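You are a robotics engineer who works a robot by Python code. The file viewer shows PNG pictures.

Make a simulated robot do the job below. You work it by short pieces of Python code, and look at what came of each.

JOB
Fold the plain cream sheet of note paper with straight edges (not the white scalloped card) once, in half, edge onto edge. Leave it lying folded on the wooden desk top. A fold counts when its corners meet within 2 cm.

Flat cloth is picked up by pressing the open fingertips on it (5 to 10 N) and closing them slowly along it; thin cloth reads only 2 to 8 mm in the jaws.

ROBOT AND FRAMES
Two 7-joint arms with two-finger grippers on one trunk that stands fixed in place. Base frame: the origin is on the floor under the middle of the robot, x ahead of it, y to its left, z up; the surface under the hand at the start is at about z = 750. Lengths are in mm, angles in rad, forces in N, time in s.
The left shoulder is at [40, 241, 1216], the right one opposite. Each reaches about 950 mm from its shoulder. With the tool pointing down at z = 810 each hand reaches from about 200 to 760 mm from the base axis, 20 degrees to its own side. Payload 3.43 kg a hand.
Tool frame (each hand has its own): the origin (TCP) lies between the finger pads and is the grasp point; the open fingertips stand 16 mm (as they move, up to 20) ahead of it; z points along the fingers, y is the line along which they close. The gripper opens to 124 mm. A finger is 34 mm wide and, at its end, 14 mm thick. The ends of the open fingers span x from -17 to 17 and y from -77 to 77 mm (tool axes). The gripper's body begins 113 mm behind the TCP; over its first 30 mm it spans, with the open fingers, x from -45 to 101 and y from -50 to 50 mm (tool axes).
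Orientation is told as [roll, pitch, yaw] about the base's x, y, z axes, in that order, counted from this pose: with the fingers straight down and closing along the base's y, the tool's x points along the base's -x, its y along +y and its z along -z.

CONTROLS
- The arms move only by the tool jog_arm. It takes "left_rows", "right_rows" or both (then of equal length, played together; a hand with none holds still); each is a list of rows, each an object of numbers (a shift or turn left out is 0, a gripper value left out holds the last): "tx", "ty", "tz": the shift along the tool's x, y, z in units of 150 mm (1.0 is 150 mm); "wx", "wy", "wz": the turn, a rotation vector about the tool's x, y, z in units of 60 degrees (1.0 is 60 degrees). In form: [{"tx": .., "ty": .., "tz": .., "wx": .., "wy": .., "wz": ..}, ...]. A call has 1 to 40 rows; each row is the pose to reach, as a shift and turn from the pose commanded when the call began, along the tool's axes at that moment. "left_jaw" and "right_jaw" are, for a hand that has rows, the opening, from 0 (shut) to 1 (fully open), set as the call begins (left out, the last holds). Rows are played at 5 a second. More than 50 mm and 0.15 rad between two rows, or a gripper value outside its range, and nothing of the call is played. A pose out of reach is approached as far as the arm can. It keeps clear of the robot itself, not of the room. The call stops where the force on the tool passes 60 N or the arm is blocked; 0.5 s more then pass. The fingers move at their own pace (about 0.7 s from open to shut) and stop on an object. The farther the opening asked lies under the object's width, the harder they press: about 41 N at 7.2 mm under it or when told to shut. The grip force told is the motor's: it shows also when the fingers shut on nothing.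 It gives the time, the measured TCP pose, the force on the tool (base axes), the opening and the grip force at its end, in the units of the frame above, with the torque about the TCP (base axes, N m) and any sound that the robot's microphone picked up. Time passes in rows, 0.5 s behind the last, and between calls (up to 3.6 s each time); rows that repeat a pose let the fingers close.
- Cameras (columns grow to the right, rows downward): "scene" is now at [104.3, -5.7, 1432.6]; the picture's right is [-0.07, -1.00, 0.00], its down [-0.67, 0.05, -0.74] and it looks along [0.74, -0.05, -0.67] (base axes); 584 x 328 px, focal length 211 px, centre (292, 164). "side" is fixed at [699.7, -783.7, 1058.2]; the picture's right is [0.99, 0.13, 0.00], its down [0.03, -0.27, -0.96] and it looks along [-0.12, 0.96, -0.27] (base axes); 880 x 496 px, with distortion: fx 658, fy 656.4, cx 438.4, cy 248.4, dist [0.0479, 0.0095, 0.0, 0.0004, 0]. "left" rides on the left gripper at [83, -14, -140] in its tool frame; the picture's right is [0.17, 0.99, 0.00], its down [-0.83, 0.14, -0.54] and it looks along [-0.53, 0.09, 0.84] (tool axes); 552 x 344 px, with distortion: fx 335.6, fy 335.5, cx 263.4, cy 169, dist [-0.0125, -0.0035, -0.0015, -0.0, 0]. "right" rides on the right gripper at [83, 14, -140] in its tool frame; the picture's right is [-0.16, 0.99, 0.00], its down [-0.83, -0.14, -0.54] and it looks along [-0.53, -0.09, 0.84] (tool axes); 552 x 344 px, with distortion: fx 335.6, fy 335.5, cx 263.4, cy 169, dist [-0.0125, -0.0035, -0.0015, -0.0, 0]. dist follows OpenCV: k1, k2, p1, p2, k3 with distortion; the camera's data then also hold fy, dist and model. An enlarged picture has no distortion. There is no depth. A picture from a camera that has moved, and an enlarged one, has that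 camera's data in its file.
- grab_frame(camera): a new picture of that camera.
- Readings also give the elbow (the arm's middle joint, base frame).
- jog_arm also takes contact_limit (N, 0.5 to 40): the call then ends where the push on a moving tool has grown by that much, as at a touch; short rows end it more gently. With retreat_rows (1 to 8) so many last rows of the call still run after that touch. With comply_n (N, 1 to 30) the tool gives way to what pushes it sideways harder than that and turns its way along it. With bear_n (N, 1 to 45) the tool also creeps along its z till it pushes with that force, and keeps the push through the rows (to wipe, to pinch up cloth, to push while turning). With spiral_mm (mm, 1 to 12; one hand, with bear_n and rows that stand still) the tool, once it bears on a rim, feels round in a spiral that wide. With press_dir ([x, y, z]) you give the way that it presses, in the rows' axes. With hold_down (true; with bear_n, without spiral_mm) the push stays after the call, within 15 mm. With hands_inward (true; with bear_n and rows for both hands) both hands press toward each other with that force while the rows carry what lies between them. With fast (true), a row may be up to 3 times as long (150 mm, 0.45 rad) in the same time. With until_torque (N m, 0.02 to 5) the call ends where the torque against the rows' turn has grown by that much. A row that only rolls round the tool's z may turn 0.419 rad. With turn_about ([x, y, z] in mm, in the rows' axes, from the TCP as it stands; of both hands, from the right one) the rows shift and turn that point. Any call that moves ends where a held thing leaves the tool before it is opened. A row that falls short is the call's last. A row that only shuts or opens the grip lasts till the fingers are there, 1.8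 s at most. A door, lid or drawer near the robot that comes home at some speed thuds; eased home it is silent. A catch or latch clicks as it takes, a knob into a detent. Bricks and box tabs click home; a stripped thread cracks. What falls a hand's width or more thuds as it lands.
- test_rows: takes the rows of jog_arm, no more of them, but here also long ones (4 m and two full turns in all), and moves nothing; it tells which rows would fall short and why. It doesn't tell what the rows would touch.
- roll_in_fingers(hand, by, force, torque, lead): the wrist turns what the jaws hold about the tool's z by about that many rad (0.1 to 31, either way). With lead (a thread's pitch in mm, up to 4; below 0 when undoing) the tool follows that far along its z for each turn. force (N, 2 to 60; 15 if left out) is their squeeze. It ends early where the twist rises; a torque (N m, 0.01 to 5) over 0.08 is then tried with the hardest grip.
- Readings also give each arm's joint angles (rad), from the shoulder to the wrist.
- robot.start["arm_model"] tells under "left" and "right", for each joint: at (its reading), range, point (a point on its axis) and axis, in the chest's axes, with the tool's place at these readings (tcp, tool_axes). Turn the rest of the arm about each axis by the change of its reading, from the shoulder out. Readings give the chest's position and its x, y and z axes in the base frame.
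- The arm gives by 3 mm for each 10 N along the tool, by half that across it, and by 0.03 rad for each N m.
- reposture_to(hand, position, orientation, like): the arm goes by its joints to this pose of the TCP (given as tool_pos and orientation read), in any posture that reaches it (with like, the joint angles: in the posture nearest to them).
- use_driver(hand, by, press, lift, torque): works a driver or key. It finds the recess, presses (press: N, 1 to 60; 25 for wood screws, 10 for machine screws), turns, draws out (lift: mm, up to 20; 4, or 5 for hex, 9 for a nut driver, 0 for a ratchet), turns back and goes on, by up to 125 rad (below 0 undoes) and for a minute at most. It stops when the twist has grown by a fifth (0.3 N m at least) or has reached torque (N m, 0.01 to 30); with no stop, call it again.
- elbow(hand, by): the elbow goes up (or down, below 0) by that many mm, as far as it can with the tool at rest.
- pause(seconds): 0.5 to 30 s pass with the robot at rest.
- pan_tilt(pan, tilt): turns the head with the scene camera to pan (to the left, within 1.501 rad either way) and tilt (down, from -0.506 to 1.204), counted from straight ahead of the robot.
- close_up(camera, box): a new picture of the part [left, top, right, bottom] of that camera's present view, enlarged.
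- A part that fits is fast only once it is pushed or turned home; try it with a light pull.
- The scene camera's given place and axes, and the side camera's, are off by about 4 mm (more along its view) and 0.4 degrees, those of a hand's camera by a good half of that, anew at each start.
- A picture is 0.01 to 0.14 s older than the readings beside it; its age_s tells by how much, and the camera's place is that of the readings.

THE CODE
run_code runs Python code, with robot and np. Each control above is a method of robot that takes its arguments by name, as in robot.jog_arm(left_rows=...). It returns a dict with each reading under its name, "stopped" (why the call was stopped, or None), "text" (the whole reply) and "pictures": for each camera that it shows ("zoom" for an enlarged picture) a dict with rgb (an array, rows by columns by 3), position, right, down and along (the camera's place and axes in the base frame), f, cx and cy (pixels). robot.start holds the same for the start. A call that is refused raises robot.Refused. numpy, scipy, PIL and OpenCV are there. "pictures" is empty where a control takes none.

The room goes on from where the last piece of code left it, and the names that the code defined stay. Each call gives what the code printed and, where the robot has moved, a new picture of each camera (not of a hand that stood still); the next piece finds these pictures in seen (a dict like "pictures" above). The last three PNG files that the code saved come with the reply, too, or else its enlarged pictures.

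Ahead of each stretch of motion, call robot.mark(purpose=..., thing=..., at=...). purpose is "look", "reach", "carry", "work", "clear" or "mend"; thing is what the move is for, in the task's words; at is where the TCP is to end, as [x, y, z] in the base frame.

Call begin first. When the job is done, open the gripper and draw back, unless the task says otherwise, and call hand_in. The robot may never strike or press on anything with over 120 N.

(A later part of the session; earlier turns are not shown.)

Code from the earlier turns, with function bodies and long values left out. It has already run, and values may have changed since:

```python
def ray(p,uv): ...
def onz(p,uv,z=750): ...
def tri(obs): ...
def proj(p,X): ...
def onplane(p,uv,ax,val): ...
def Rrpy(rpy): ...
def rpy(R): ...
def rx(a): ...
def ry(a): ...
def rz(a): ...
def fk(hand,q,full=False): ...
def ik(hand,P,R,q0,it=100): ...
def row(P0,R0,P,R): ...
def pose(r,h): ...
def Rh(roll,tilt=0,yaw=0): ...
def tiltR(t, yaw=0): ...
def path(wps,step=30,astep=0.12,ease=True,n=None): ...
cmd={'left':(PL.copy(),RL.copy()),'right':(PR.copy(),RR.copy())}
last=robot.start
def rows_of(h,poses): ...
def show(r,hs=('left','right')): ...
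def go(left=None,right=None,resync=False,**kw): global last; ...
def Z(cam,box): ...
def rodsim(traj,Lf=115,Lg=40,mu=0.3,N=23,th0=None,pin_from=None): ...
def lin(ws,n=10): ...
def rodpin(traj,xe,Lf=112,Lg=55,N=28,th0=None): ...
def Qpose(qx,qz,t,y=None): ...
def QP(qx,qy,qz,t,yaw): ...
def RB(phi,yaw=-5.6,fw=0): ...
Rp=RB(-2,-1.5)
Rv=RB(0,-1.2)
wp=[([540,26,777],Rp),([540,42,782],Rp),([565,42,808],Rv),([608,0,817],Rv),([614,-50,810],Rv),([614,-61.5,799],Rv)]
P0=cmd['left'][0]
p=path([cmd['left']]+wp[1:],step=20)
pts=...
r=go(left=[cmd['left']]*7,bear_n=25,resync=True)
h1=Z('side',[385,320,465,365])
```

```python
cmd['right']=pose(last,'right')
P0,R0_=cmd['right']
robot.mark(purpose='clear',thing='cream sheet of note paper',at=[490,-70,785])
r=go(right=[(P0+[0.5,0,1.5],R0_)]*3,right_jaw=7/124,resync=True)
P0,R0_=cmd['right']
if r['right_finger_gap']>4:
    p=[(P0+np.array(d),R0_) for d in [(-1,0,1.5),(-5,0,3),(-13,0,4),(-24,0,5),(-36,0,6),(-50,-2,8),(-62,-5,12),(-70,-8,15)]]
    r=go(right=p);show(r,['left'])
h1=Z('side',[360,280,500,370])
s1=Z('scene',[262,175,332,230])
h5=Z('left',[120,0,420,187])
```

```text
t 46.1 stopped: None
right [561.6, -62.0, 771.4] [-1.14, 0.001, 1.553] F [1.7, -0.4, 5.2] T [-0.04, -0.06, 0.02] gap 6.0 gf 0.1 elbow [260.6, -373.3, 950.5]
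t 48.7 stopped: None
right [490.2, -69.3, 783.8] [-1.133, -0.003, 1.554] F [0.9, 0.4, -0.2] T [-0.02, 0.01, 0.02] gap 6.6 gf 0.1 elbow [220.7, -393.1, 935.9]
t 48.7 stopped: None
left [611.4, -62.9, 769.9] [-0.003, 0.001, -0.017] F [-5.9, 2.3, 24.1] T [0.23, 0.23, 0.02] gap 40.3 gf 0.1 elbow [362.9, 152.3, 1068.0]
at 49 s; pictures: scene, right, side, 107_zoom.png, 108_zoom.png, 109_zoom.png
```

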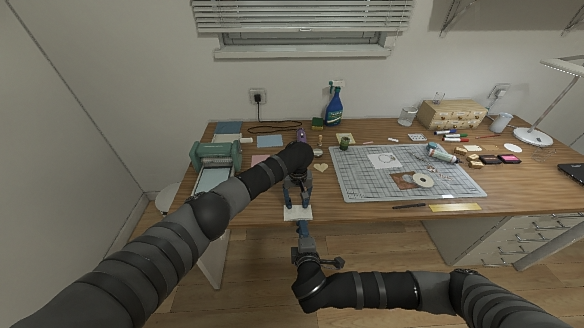

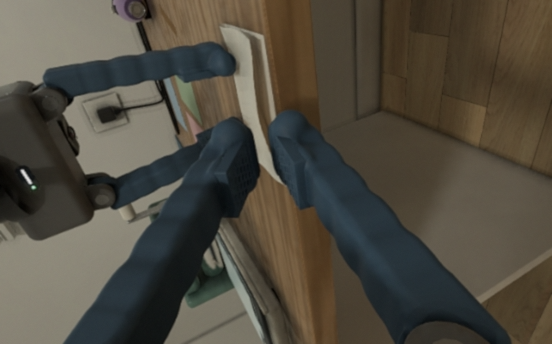

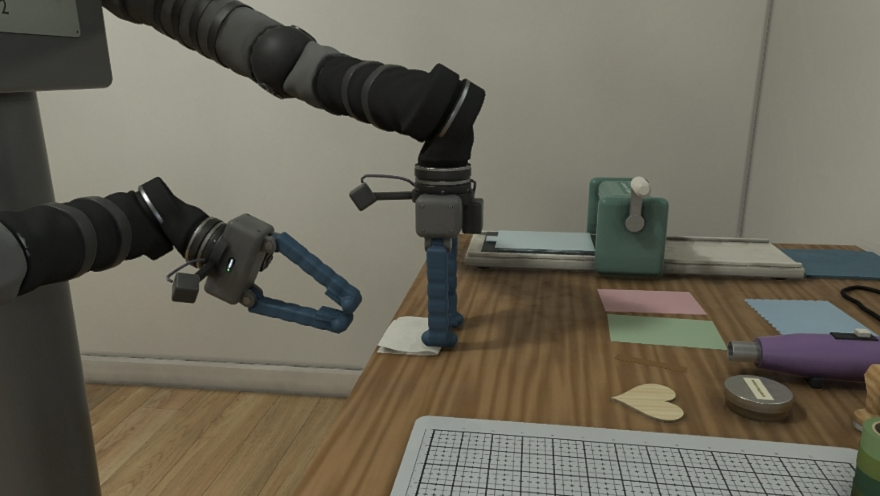

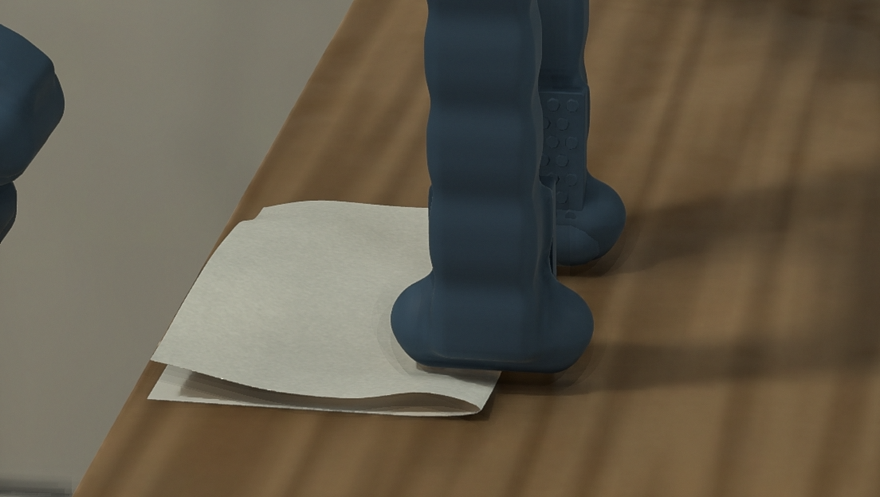

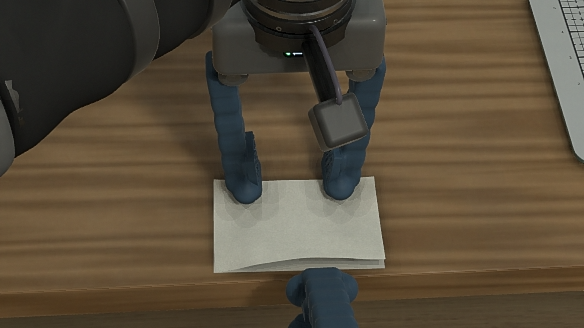

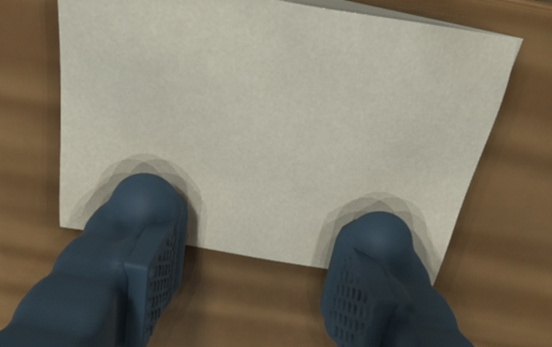

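```python
cmd['left']=pose(last,'left')
P0,R0_=cmd['left']
tgt=P0+[22,22,0]
robot.mark(purpose='work',thing='cream sheet of note paper',at=tgt.round().tolist())
print(robot.test_rows(left_rows=rows_of('left',[(tgt,R0_),(tgt+[5,0,-8],R0_)]))['text'])
r=go(left=[(P0,R0_)]*4+path([(P0,R0_),(tgt,R0_)],n=7),bear_n=6,resync=True)
P0,R0_=cmd['left']
r=go(left=[(P0+[0,0,3],R0_),(P0+[0,0,8],R0_),(P0+[0,0,12],R0_)],resync=True)
h1=Z('side',[380,280,520,370])
s1=Z('scene',[255,170,325,225])
h5=Z('left',[120,0,420,187])
```

```text
every row is in reach
t 51.3 stopped: None
left [632.1, -41.1, 771.0] [-0.005, -0.001, -0.015] F [-0.8, -0.8, 4.6] T [0.12, 0.07, 0.04] gap 40.3 gf 0.1 elbow [368.1, 153.1, 1075.5]
t 52.3 stopped: None
left [634.1, -40.5, 780.2] [-0.005, -0.001, -0.016] F [0.1, 0.3, 0.5] T [0.03, 0.0, -0.01] gap 40.3 gf 0.0 elbow [370.4, 161.9, 1076.7]
at 53 s; pictures: scene, left, side, 114_zoom.png, 115_zoom.png, 116_zoom.png
```

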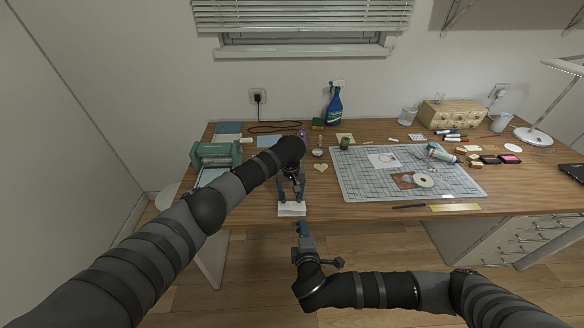

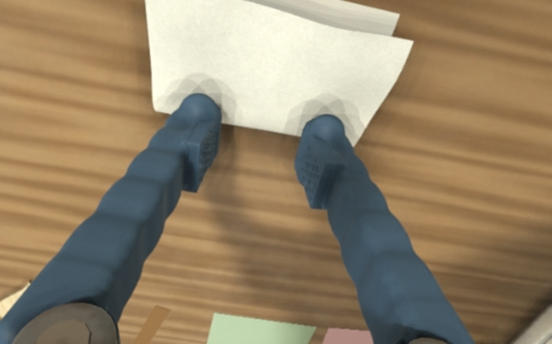

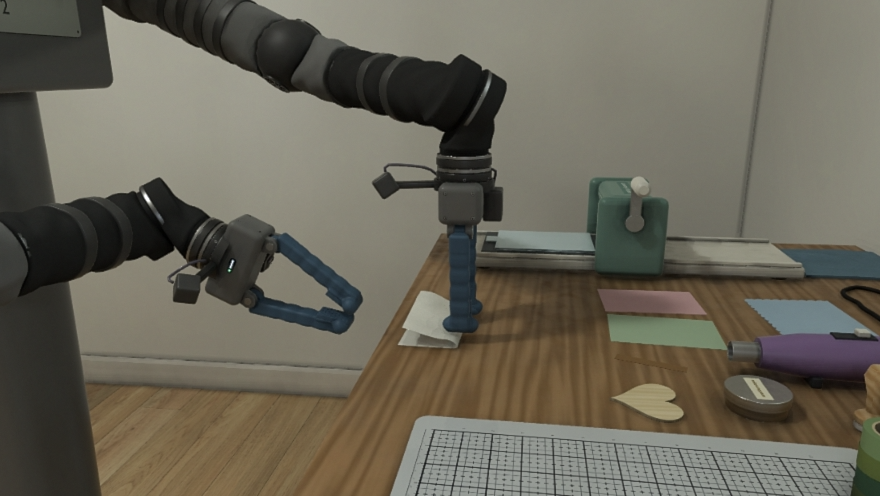

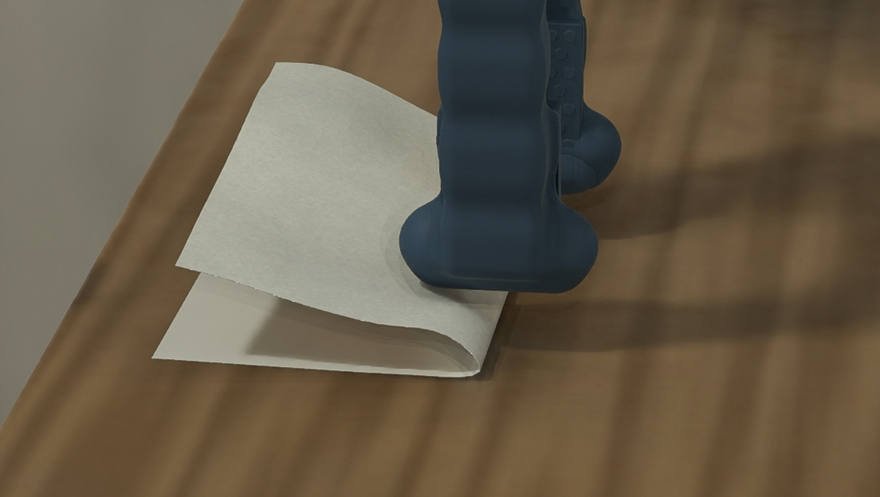

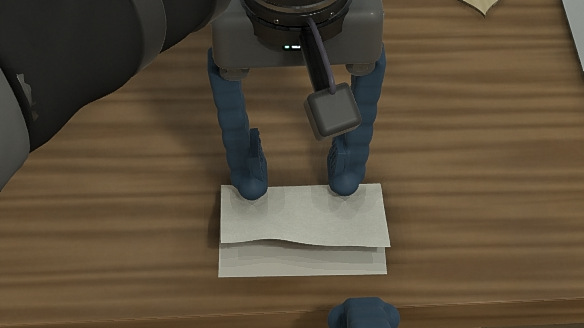

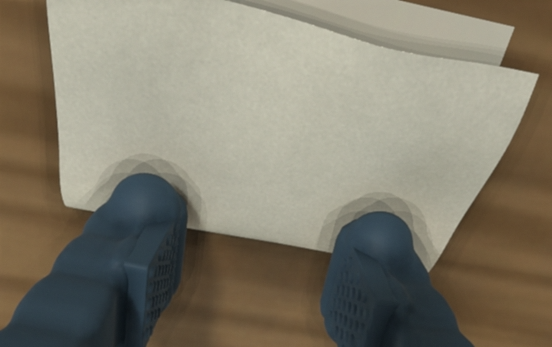

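```python
print('crease R',tri([(h1,(479,373)),(s1,(381,185)),(h5,(64,205))]))
print('hand',onz(h5,(64,205),752),onz(h5,(200,231),752),onz(h5,(320,251),752),onz(h5,(428,272),752))
print('scene',onz(s1,(221,186),749),onz(s1,(381,184),749))
print('baseR',tri([(h1,(152,358)),(s1,(386.5,274))]),'baseL',tri([(h5,(514,27)),(s1,(219,277))]))
print('flapR',tri([(h1,(175,265)),(s1,(390.5,247))]),'flapL',tri([(h5,(538,74)),(s1,(220,244)),(h1,(276,62))]))
print(robot.test_rows(left_rows=rows_of('left',[([641,-40,780],RB(0,-1,1)),([641,-40,757],RB(0,-1,1))]))['text'])
print(np.round(RB(0,-1,1),3),np.round(rpy(RB(0,-1,1))*1000))
h3=Z('side',[435,325,475,352])
```

```text
crease R (array([632.5, -97.4, 749.9]), [np.float64(1.0971953958672738), np.float64(3.685055191577091), np.float64(3.8925864988636847)])
hand [ 630.9 -100.7  752. ] [633.  -60.9 752. ] [634.  -24.5 752. ] [635.9   9.8 752. ]
scene [639.1  14.7 749. ] [633.5 -93.9 749. ]
baseR (array([563.9, -89.7, 746. ]), [np.float64(0.01266905129257118), np.float64(0.012669051292439372)]) baseL (array([567.7,  15.4, 745.2]), [np.float64(2.488698805361723), np.float64(2.4886988053616417)])
flapR (array([569.3, -91.8, 767.9]), [np.float64(0.2768193278064724), np.float64(0.2768193278065459)]) flapL (array([573.4,  13.5, 775. ]), [np.float64(2.9587222558061135), np.float64(1.9152064174675578), np.float64(1.6835378872766986)])
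every row is in reach
[[-1.  0.  0.]
 [ 0.  1. -0.]
 [-0.  0. -1.]] [ -0. -17. -17.]
at 53 s; pictures: scene, side, 119_zoom.png
```

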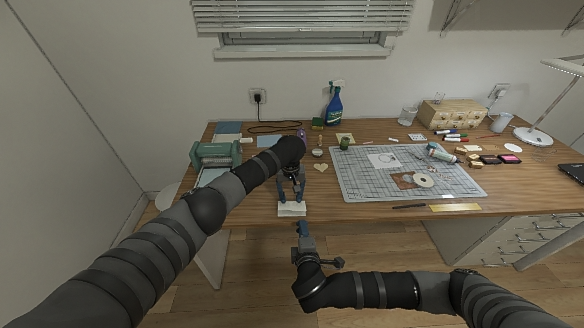

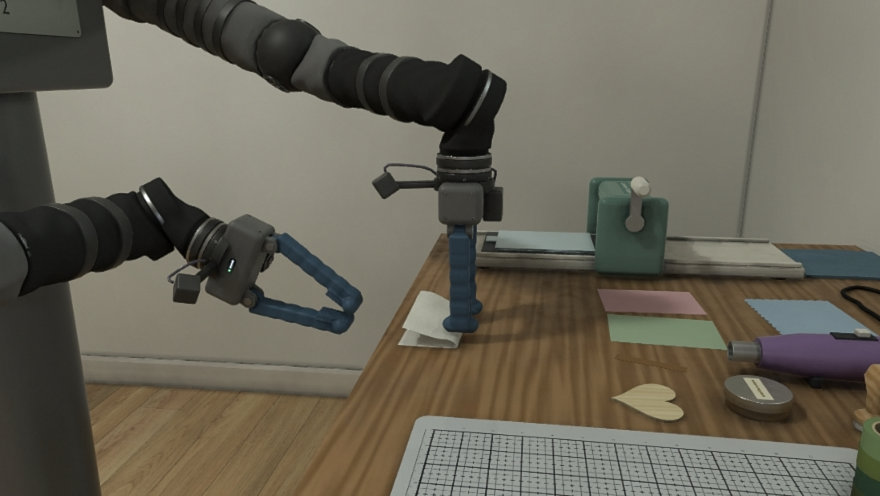

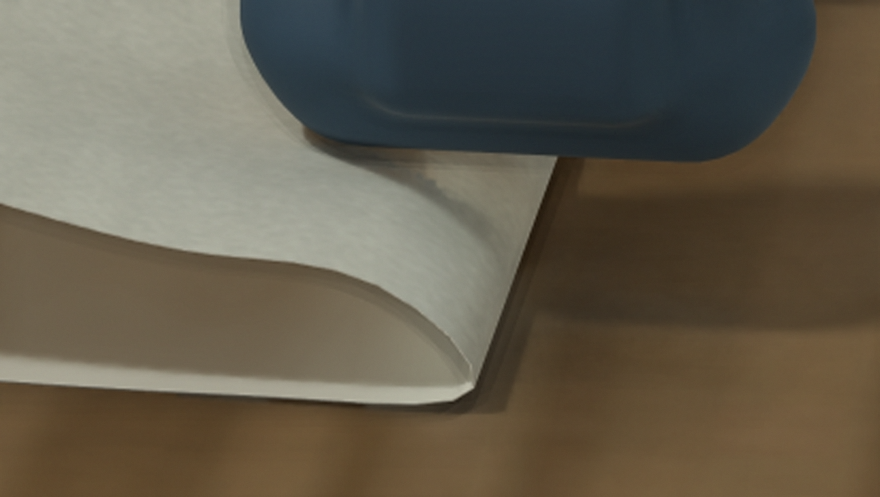

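```python
cmd['left']=pose(last,'left')
Rc=RB(0,-2,0.5)
robot.mark(purpose='work',thing='cream sheet of note paper',at=[639,-39.5,767])
r=go(left=[([635.5,-40,781],Rc),([637,-39.7,781],Rc),([638,-39.5,779],Rc),([638.5,-39.5,775.5],Rc),([639,-39.5,772],Rc),([639,-39.5,770],Rc)],left_jaw=4/124,resync=True)
r=go(left=[cmd['left']]*8,bear_n=18,resync=True)
h1=Z('side',[380,280,520,370])
h5=Z('left',[120,0,420,187])
```

```text
t 54.3 stopped: None
left [639.3, -38.1, 771.9] [0.002, -0.01, -0.034] F [-0.1, -0.2, 0.1] T [0.0, 0.01, -0.02] gap 2.6 gf 0.0 elbow [368.5, 148.9, 1077.0]
t 56.2 stopped: None
left [640.2, -38.5, 766.4] [0.003, -0.008, -0.037] F [-1.3, 1.3, 17.7] T [0.04, 0.22, 0.0] gap 2.6 gf 0.1 elbow [366.1, 141.4, 1079.1]
at 56 s; pictures: scene, left, side, 123_zoom.png, 124_zoom.png
```

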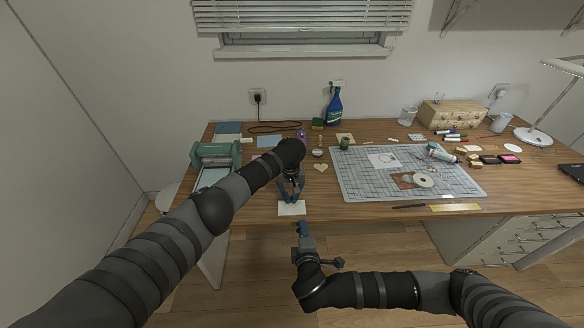

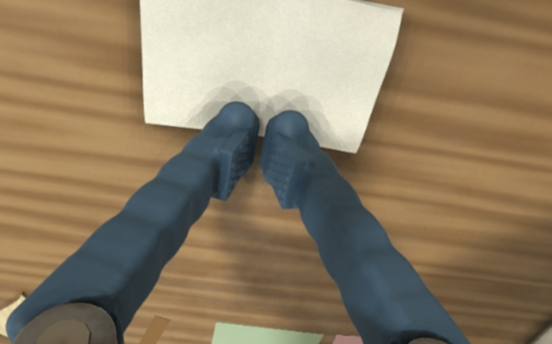

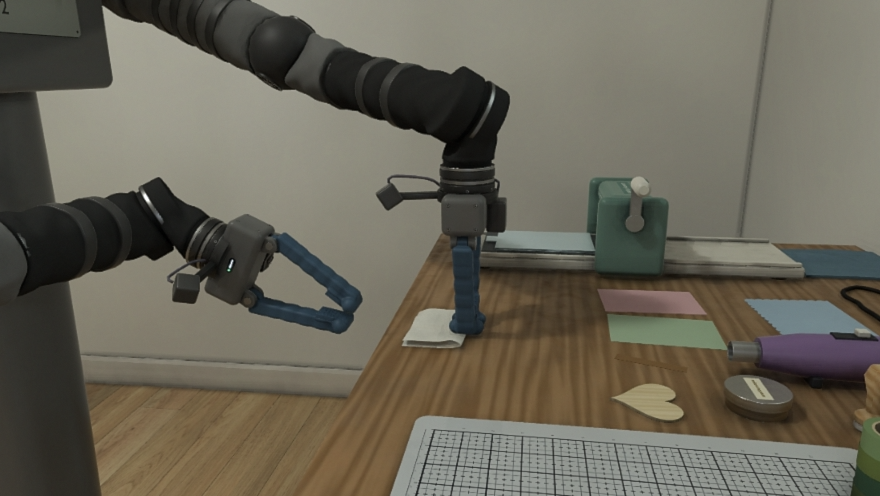

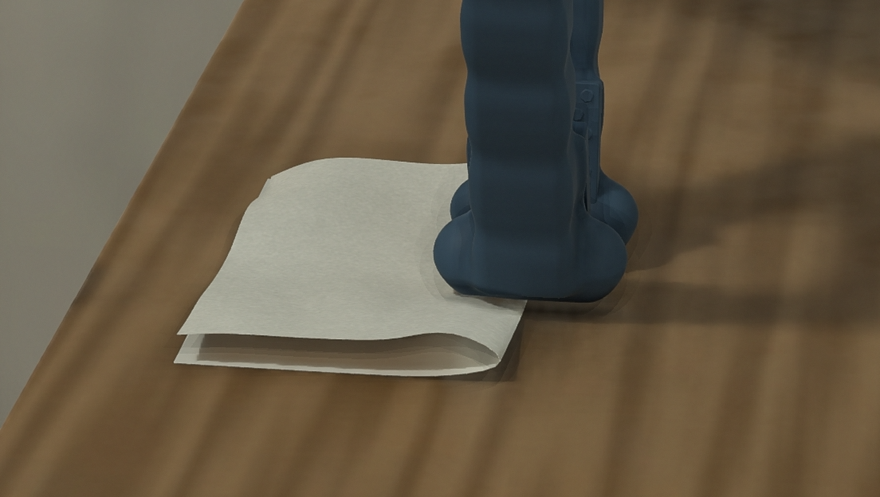

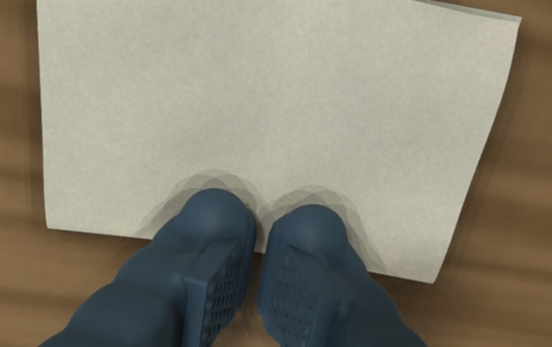

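```python
P0,R0_=pose(last,'left')
for uv in [(47,228),(150,239),(370,274),(433,283)]: print(onz(h5,uv,751)-P0)
cmd['left']=(P0,R0_)
R1=ry(0.5)@R0_
robot.mark(purpose='work',thing='cream sheet of note paper',at=P0.round().tolist())
r=go(left=[(P0,R1)]*5,bear_n=18,left_jaw=40/124,resync=True)
print(r['text'].split('head pan')[1])
h1=Z('side',[380,280,520,370])
h5=Z('left',[120,0,420,187])
```

```text
[ -3.6 -62.1 -15.4]
[ -3.9 -33.9 -15.4]
[ -0.8  29.2 -15.4]
[ -0.2  48.1 -15.4]
t 57.4 stopped: None
left [641.6, -37.6, 769.8] [0.0, 0.0, -0.04] F [1.0, 5.4, 18.9] T [-0.12, 0.13, -0.02] gap 38.0 gf 0.0 elbow [367.0, 138.4, 1082.9]
, tilt: [-0.068, 0.735]
stops so far: 1, the hardest at 96 N
at 57 s; pictures: scene, left, side, 127_zoom.png, 128_zoom.png
```

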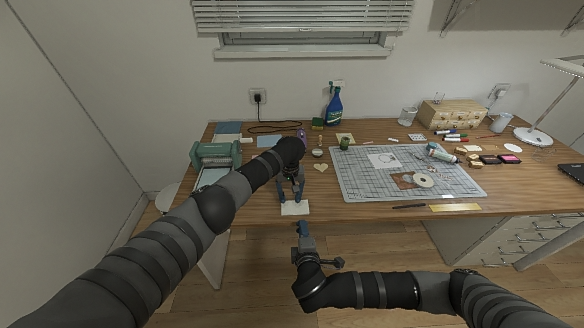

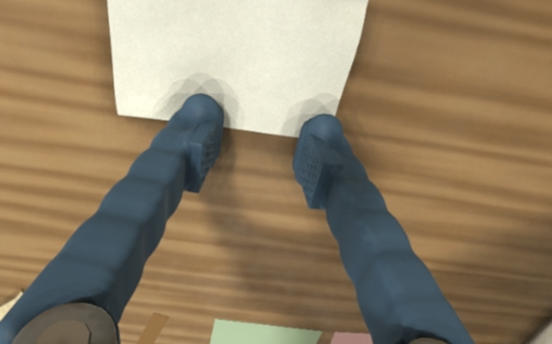

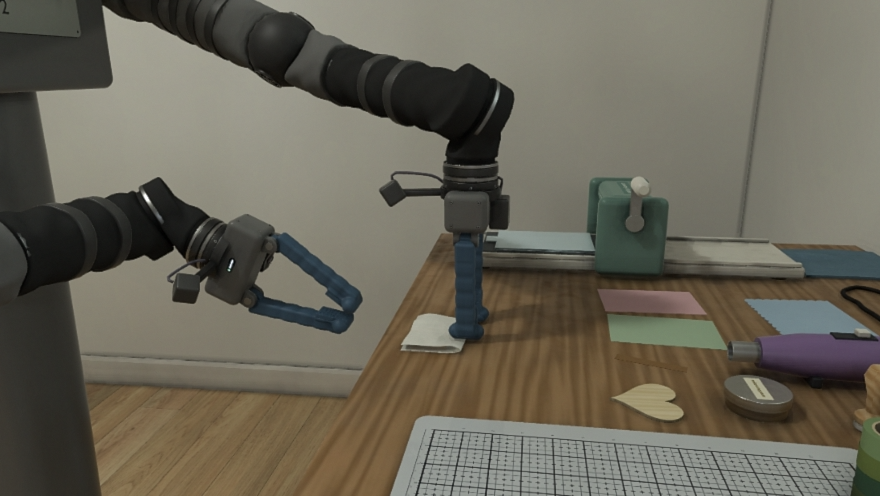

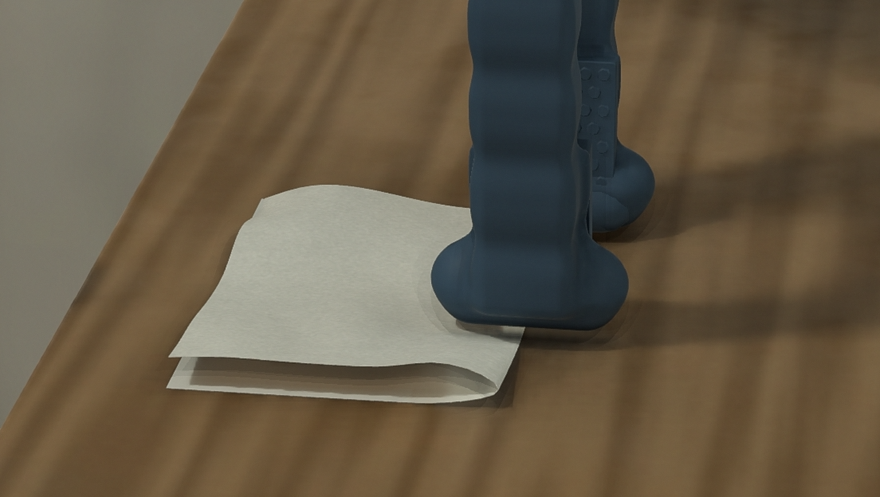

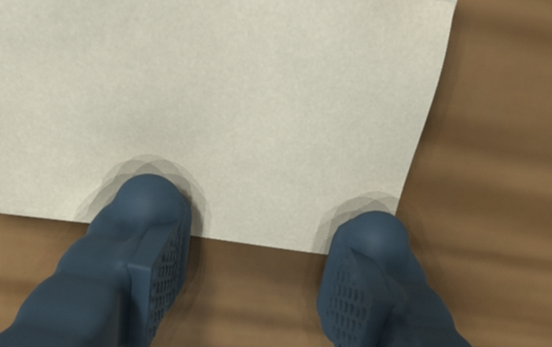

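```python
P0,R0_=pose(last,'left');cmd['left']=(P0,R0_)
print('left end rel',onz(h5,(385,258),751)-P0,onz(h5,(397,212),751)-P0,'feet',onz(h5,(146,205),759)-P0,onz(h5,(372,240),759)-P0)
robot.mark(purpose='work',thing='cream sheet of note paper',at=P0.round().tolist())
R1=rx(-0.95)@R0_
r=go(left=[(P0,R1)]*4,bear_n=30,resync=True)
Tx=r['left_ft_torque'][0]
if Tx>0.15:
    P0,R0_=cmd['left']
    r=go(left=[(P0,rx(-0.2)@R0_)]*3,bear_n=30,left_jaw=66/124,resync=True)
h1=Z('side',[380,280,520,370])
h5=Z('left',[90,0,420,205])
```

```text
left end rel [ -5.9  32.7 -18.8] [-20.1  32.7 -18.8] feet [-17.2 -34.3 -10.8] [-14.7  25.7 -10.8]
t 58.4 stopped: None
left [641.8, -39.5, 769.8] [-0.003, 0.0, -0.04] F [-2.4, 3.8, 31.0] T [0.36, 0.24, -0.1] gap 39.7 gf 0.1 elbow [366.4, 135.5, 1083.3]
t 59.7 stopped: None
left [639.3, -45.3, 771.4] [-0.003, -0.005, -0.039] F [1.3, -7.2, 28.2] T [0.72, 0.12, 0.04] gap 64.5 gf 0.2 elbow [363.4, 137.5, 1084.2]
at 60 s; pictures: scene, left, side, 132_zoom.png, 133_zoom.png
```

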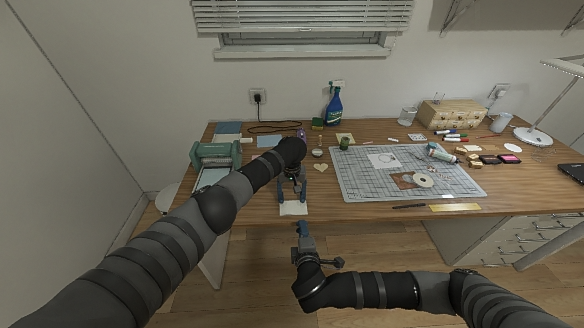

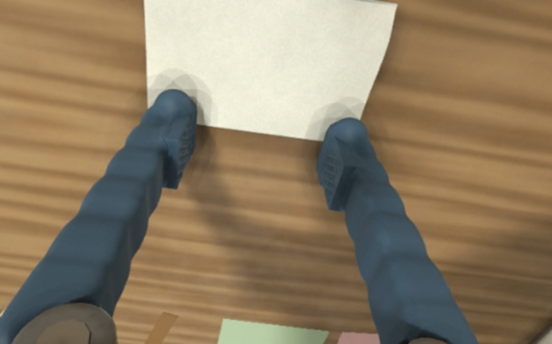

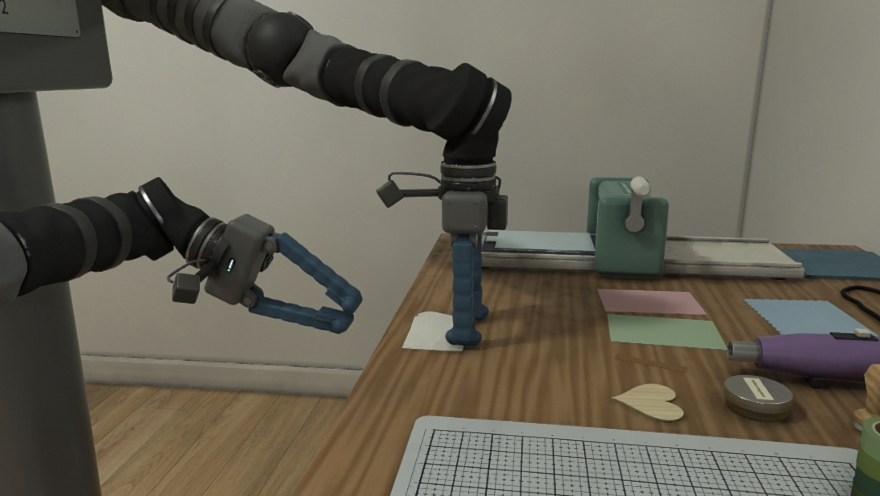

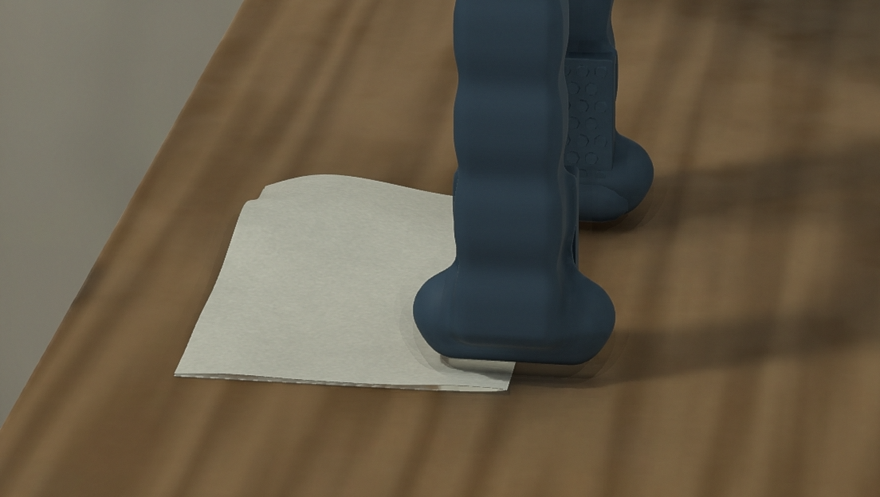

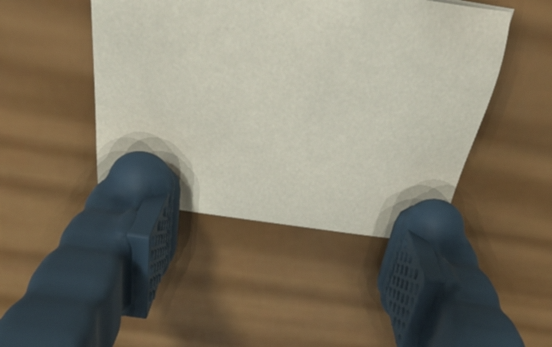

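```python
P0,R0_=pose(last,'left');cmd['left']=(P0,R0_)
r=go(left=[(P0,rx(0.45)@R0_)]*4,bear_n=32,left_jaw=86/124,resync=True)
h0=Z('left',[90,0,420,205])
P0,R0_=cmd['left']
robot.mark(purpose='clear',thing='cream sheet of note paper',at=(P0+[0,0,25]).round().tolist())
r=go(left=[(P0+[0,0,z],R0_) for z in (5,10,16,24,32)],resync=True)
h1=Z('side',[380,280,520,370])
s1=Z('scene',[255,170,325,225])
```

```text
t 60.9 stopped: None
left [639.4, -45.5, 770.1] [0.0, -0.007, -0.04] F [-0.2, -6.0, 31.7] T [0.5, 0.25, 0.17] gap 84.4 gf 0.0 elbow [364.0, 131.8, 1085.2]
t 62.5 stopped: None
left [639.0, -38.5, 785.7] [-0.009, -0.003, -0.035] F [0.6, -0.7, 0.5] T [-0.03, 0.01, -0.02] gap 85.8 gf 0.0 elbow [374.0, 159.6, 1079.5]
at 63 s; pictures: scene, left, side, 136_zoom.png, 138_zoom.png, 139_zoom.png
```

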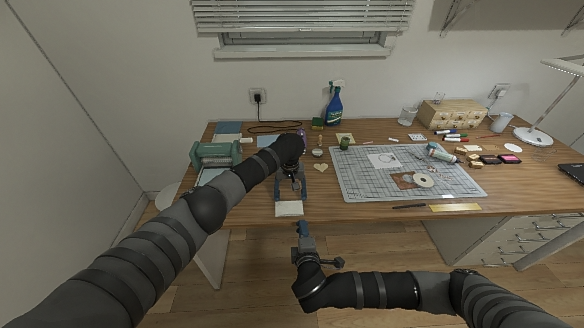

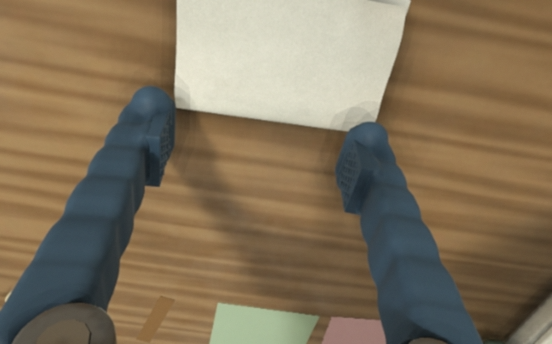

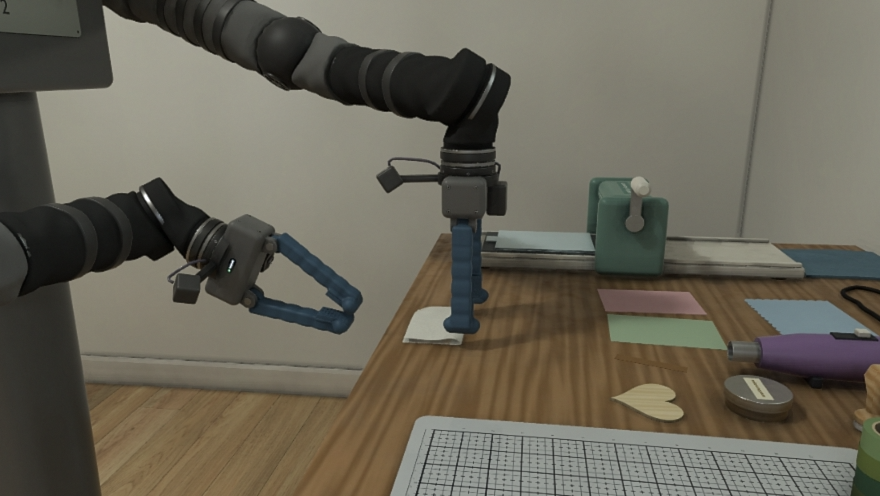

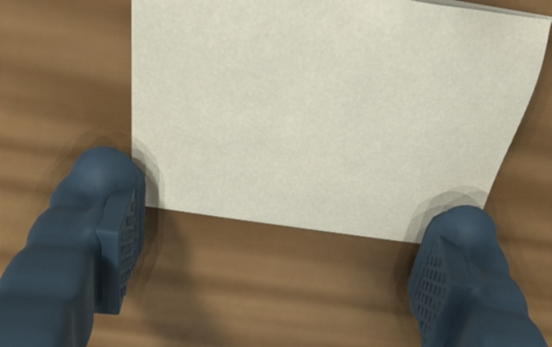

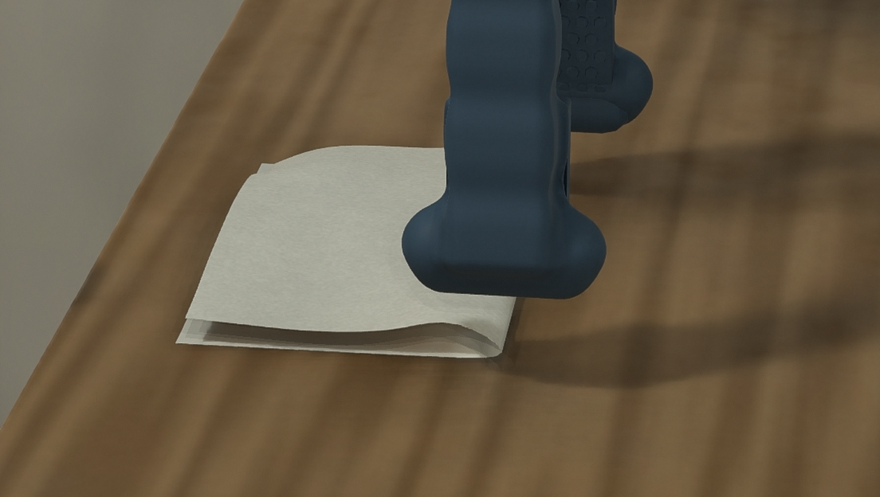

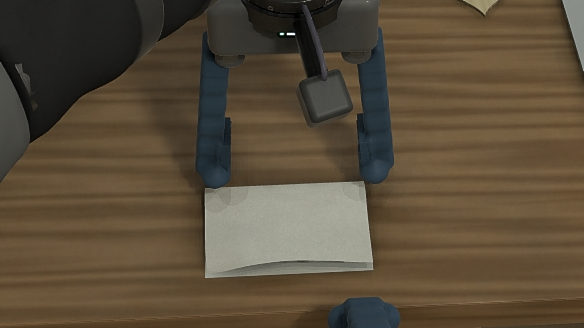

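```python
r=robot.pause(seconds=10)
h1b=Z('side',[380,280,520,370])
s1b=Z('scene',[266,192,312,222])
h5=Z('left',[150,0,430,175])
print(np.abs(h1b['rgb'].astype(int)-h1['rgb'].astype(int))[120:380,150:420].mean())
print('baseR',tri([(h1,(176,343)),(s1,(373,269.5))]),'flapR',tri([(h1,(186,318)),(s1,(373,262))]))
print('baseL',tri([(h1,(262,163)),(s1,(205.5,277.5))]))
```

```text
2.017891737891738
baseR (array([567.6, -81.5, 746.1]), [np.float64(0.13791686859629435), np.float64(0.13791686859656735)]) flapR (array([569.7, -81.4, 751.7]), [np.float64(0.07596088361864355), np.float64(0.07596088361883031)])
baseL (array([569. ,  26. , 746.1]), [np.float64(0.008408579801986537), np.float64(0.008408579802086747)])
at 73 s; pictures: scene, side, 142_zoom.png, 143_zoom.png, 144_zoom.png
```

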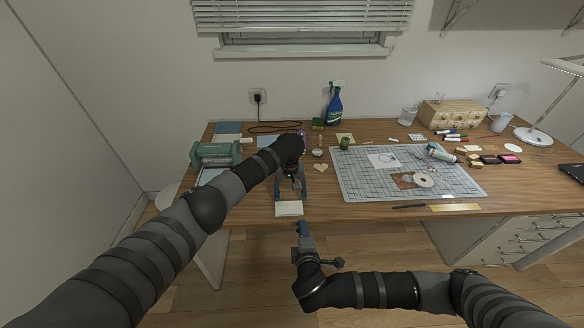

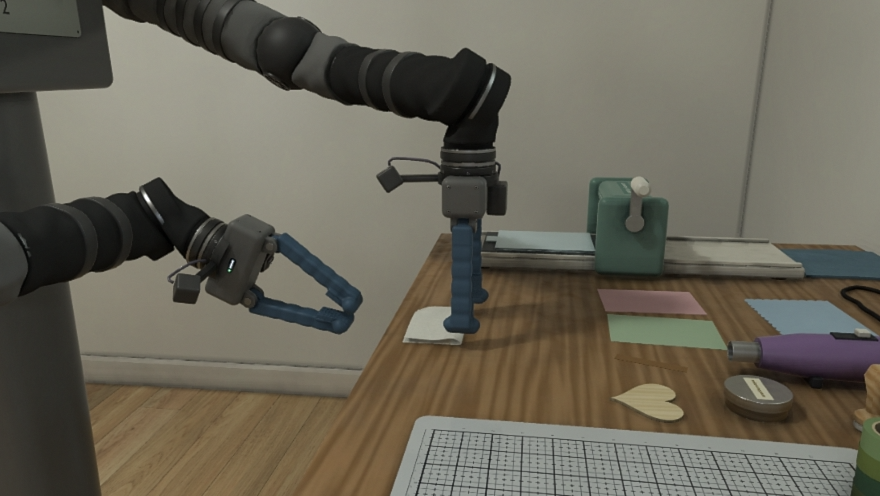

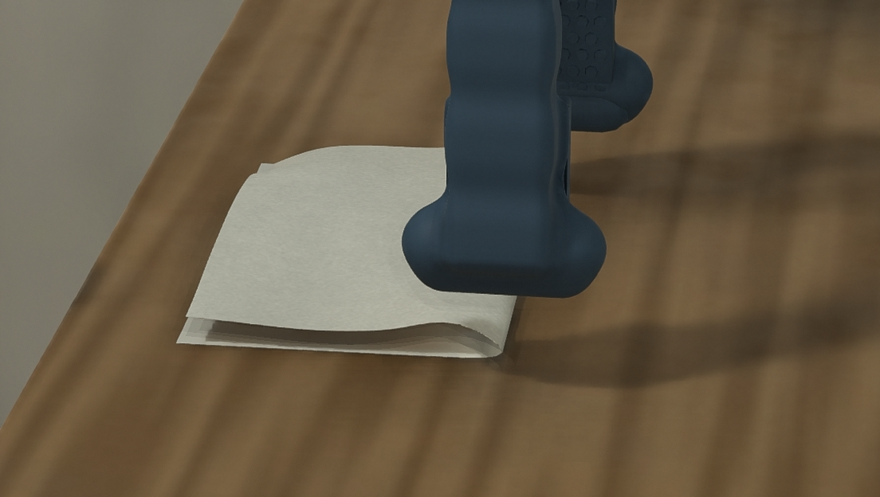

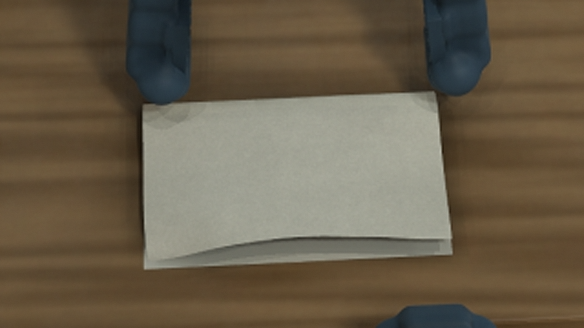

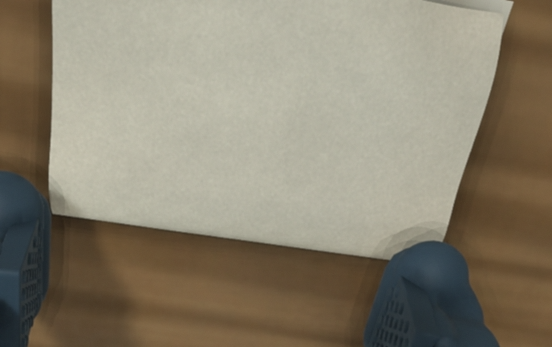

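```python
cmd['left']=pose(last,'left');cmd['right']=pose(last,'right')
PLc,RLc=cmd['left'];PRc,RRc=cmd['right']
pl=path([cmd['left'],(PLc+[-6,8,50],RLc),([580,110,930],RB(0,0))],n=11)
pr=path([cmd['right'],([478,-110,815],tiltR(30,-1)),([480,-210,890],tiltR(45,0))],n=11)
t=robot.test_rows(left_rows=rows_of('left',pl),right_rows=rows_of('right',pr))['text'];print(t)
if t.startswith('every'):
    robot.mark(purpose='clear',thing='cream sheet of note paper',at=[580,110,930])
    r=go(left=pl,right=pr,left_jaw=1,right_jaw=1)
    h1=Z('side',[380,280,520,370])
    s1=Z('scene',[266,192,312,222])
    s2=Z('scene',[160,90,500,240])
```

```text
every row is in reach
t 75.4 stopped: None
left [580.9, 109.3, 929.3] [0.001, -0.001, -0.001] F [0.4, -0.6, 0.1] T [-0.01, 0.0, -0.03] gap 123.6 gf 0.2 elbow [369.6, 360.6, 1108.5]
right [479.4, -210.3, 891.1] [-0.788, -0.005, 1.568] F [0.1, 0.6, 0.4] T [0.0, 0.02, 0.0] gap 123.7 gf 0.2 elbow [203.5, -531.8, 1052.7]
at 75 s; pictures: scene, right, left, side, 148_zoom.png, 149_zoom.png, 150_zoom.png
```

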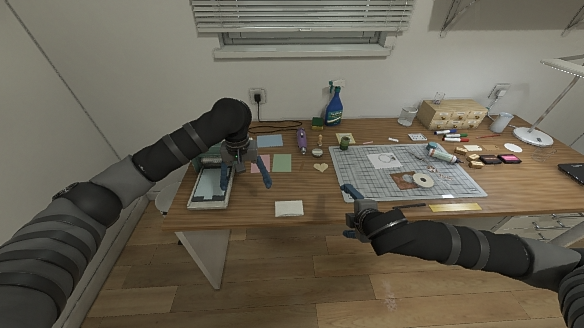

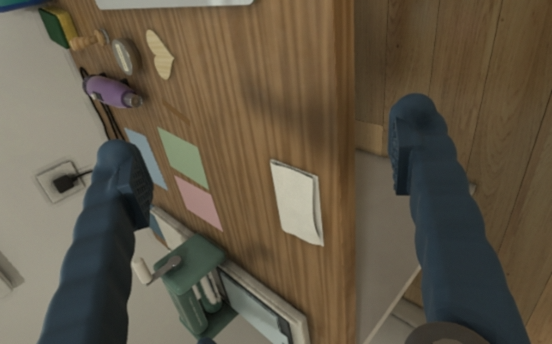

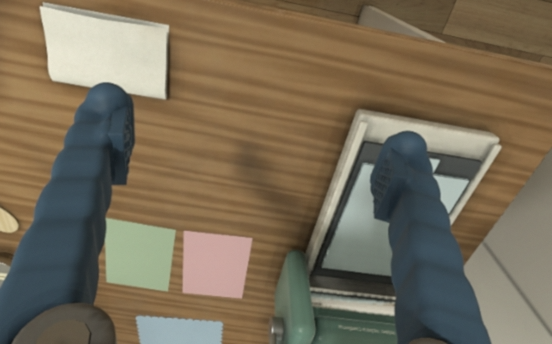

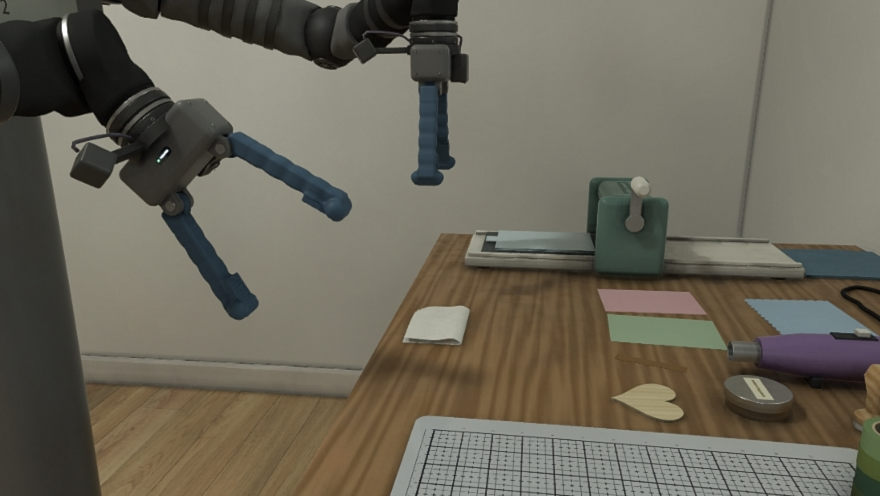

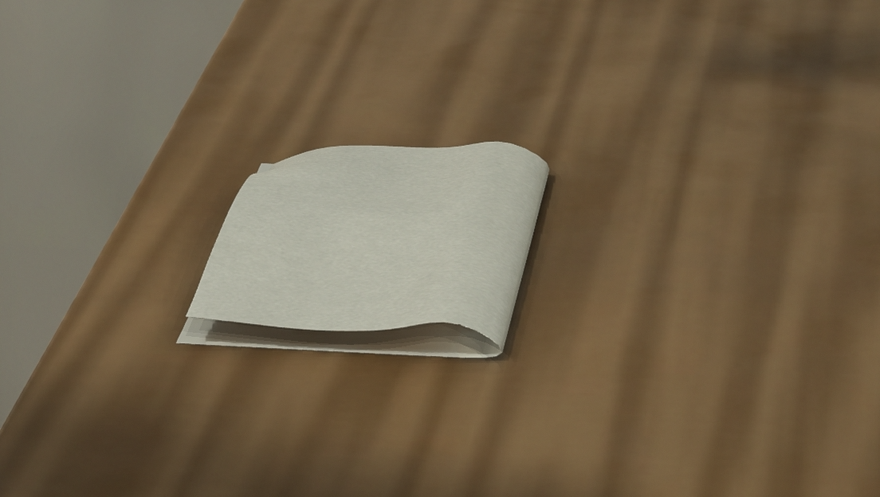

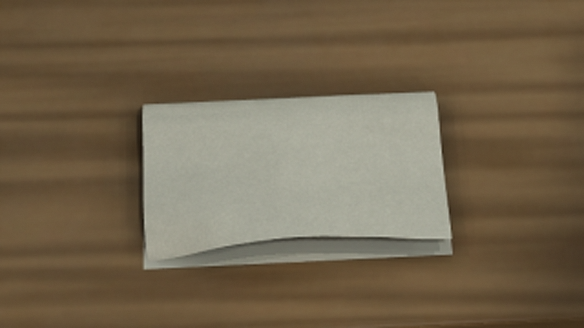

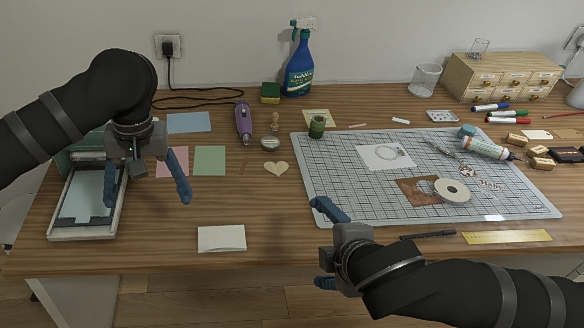

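Request:
hand_in()

```text
Handed in.
```

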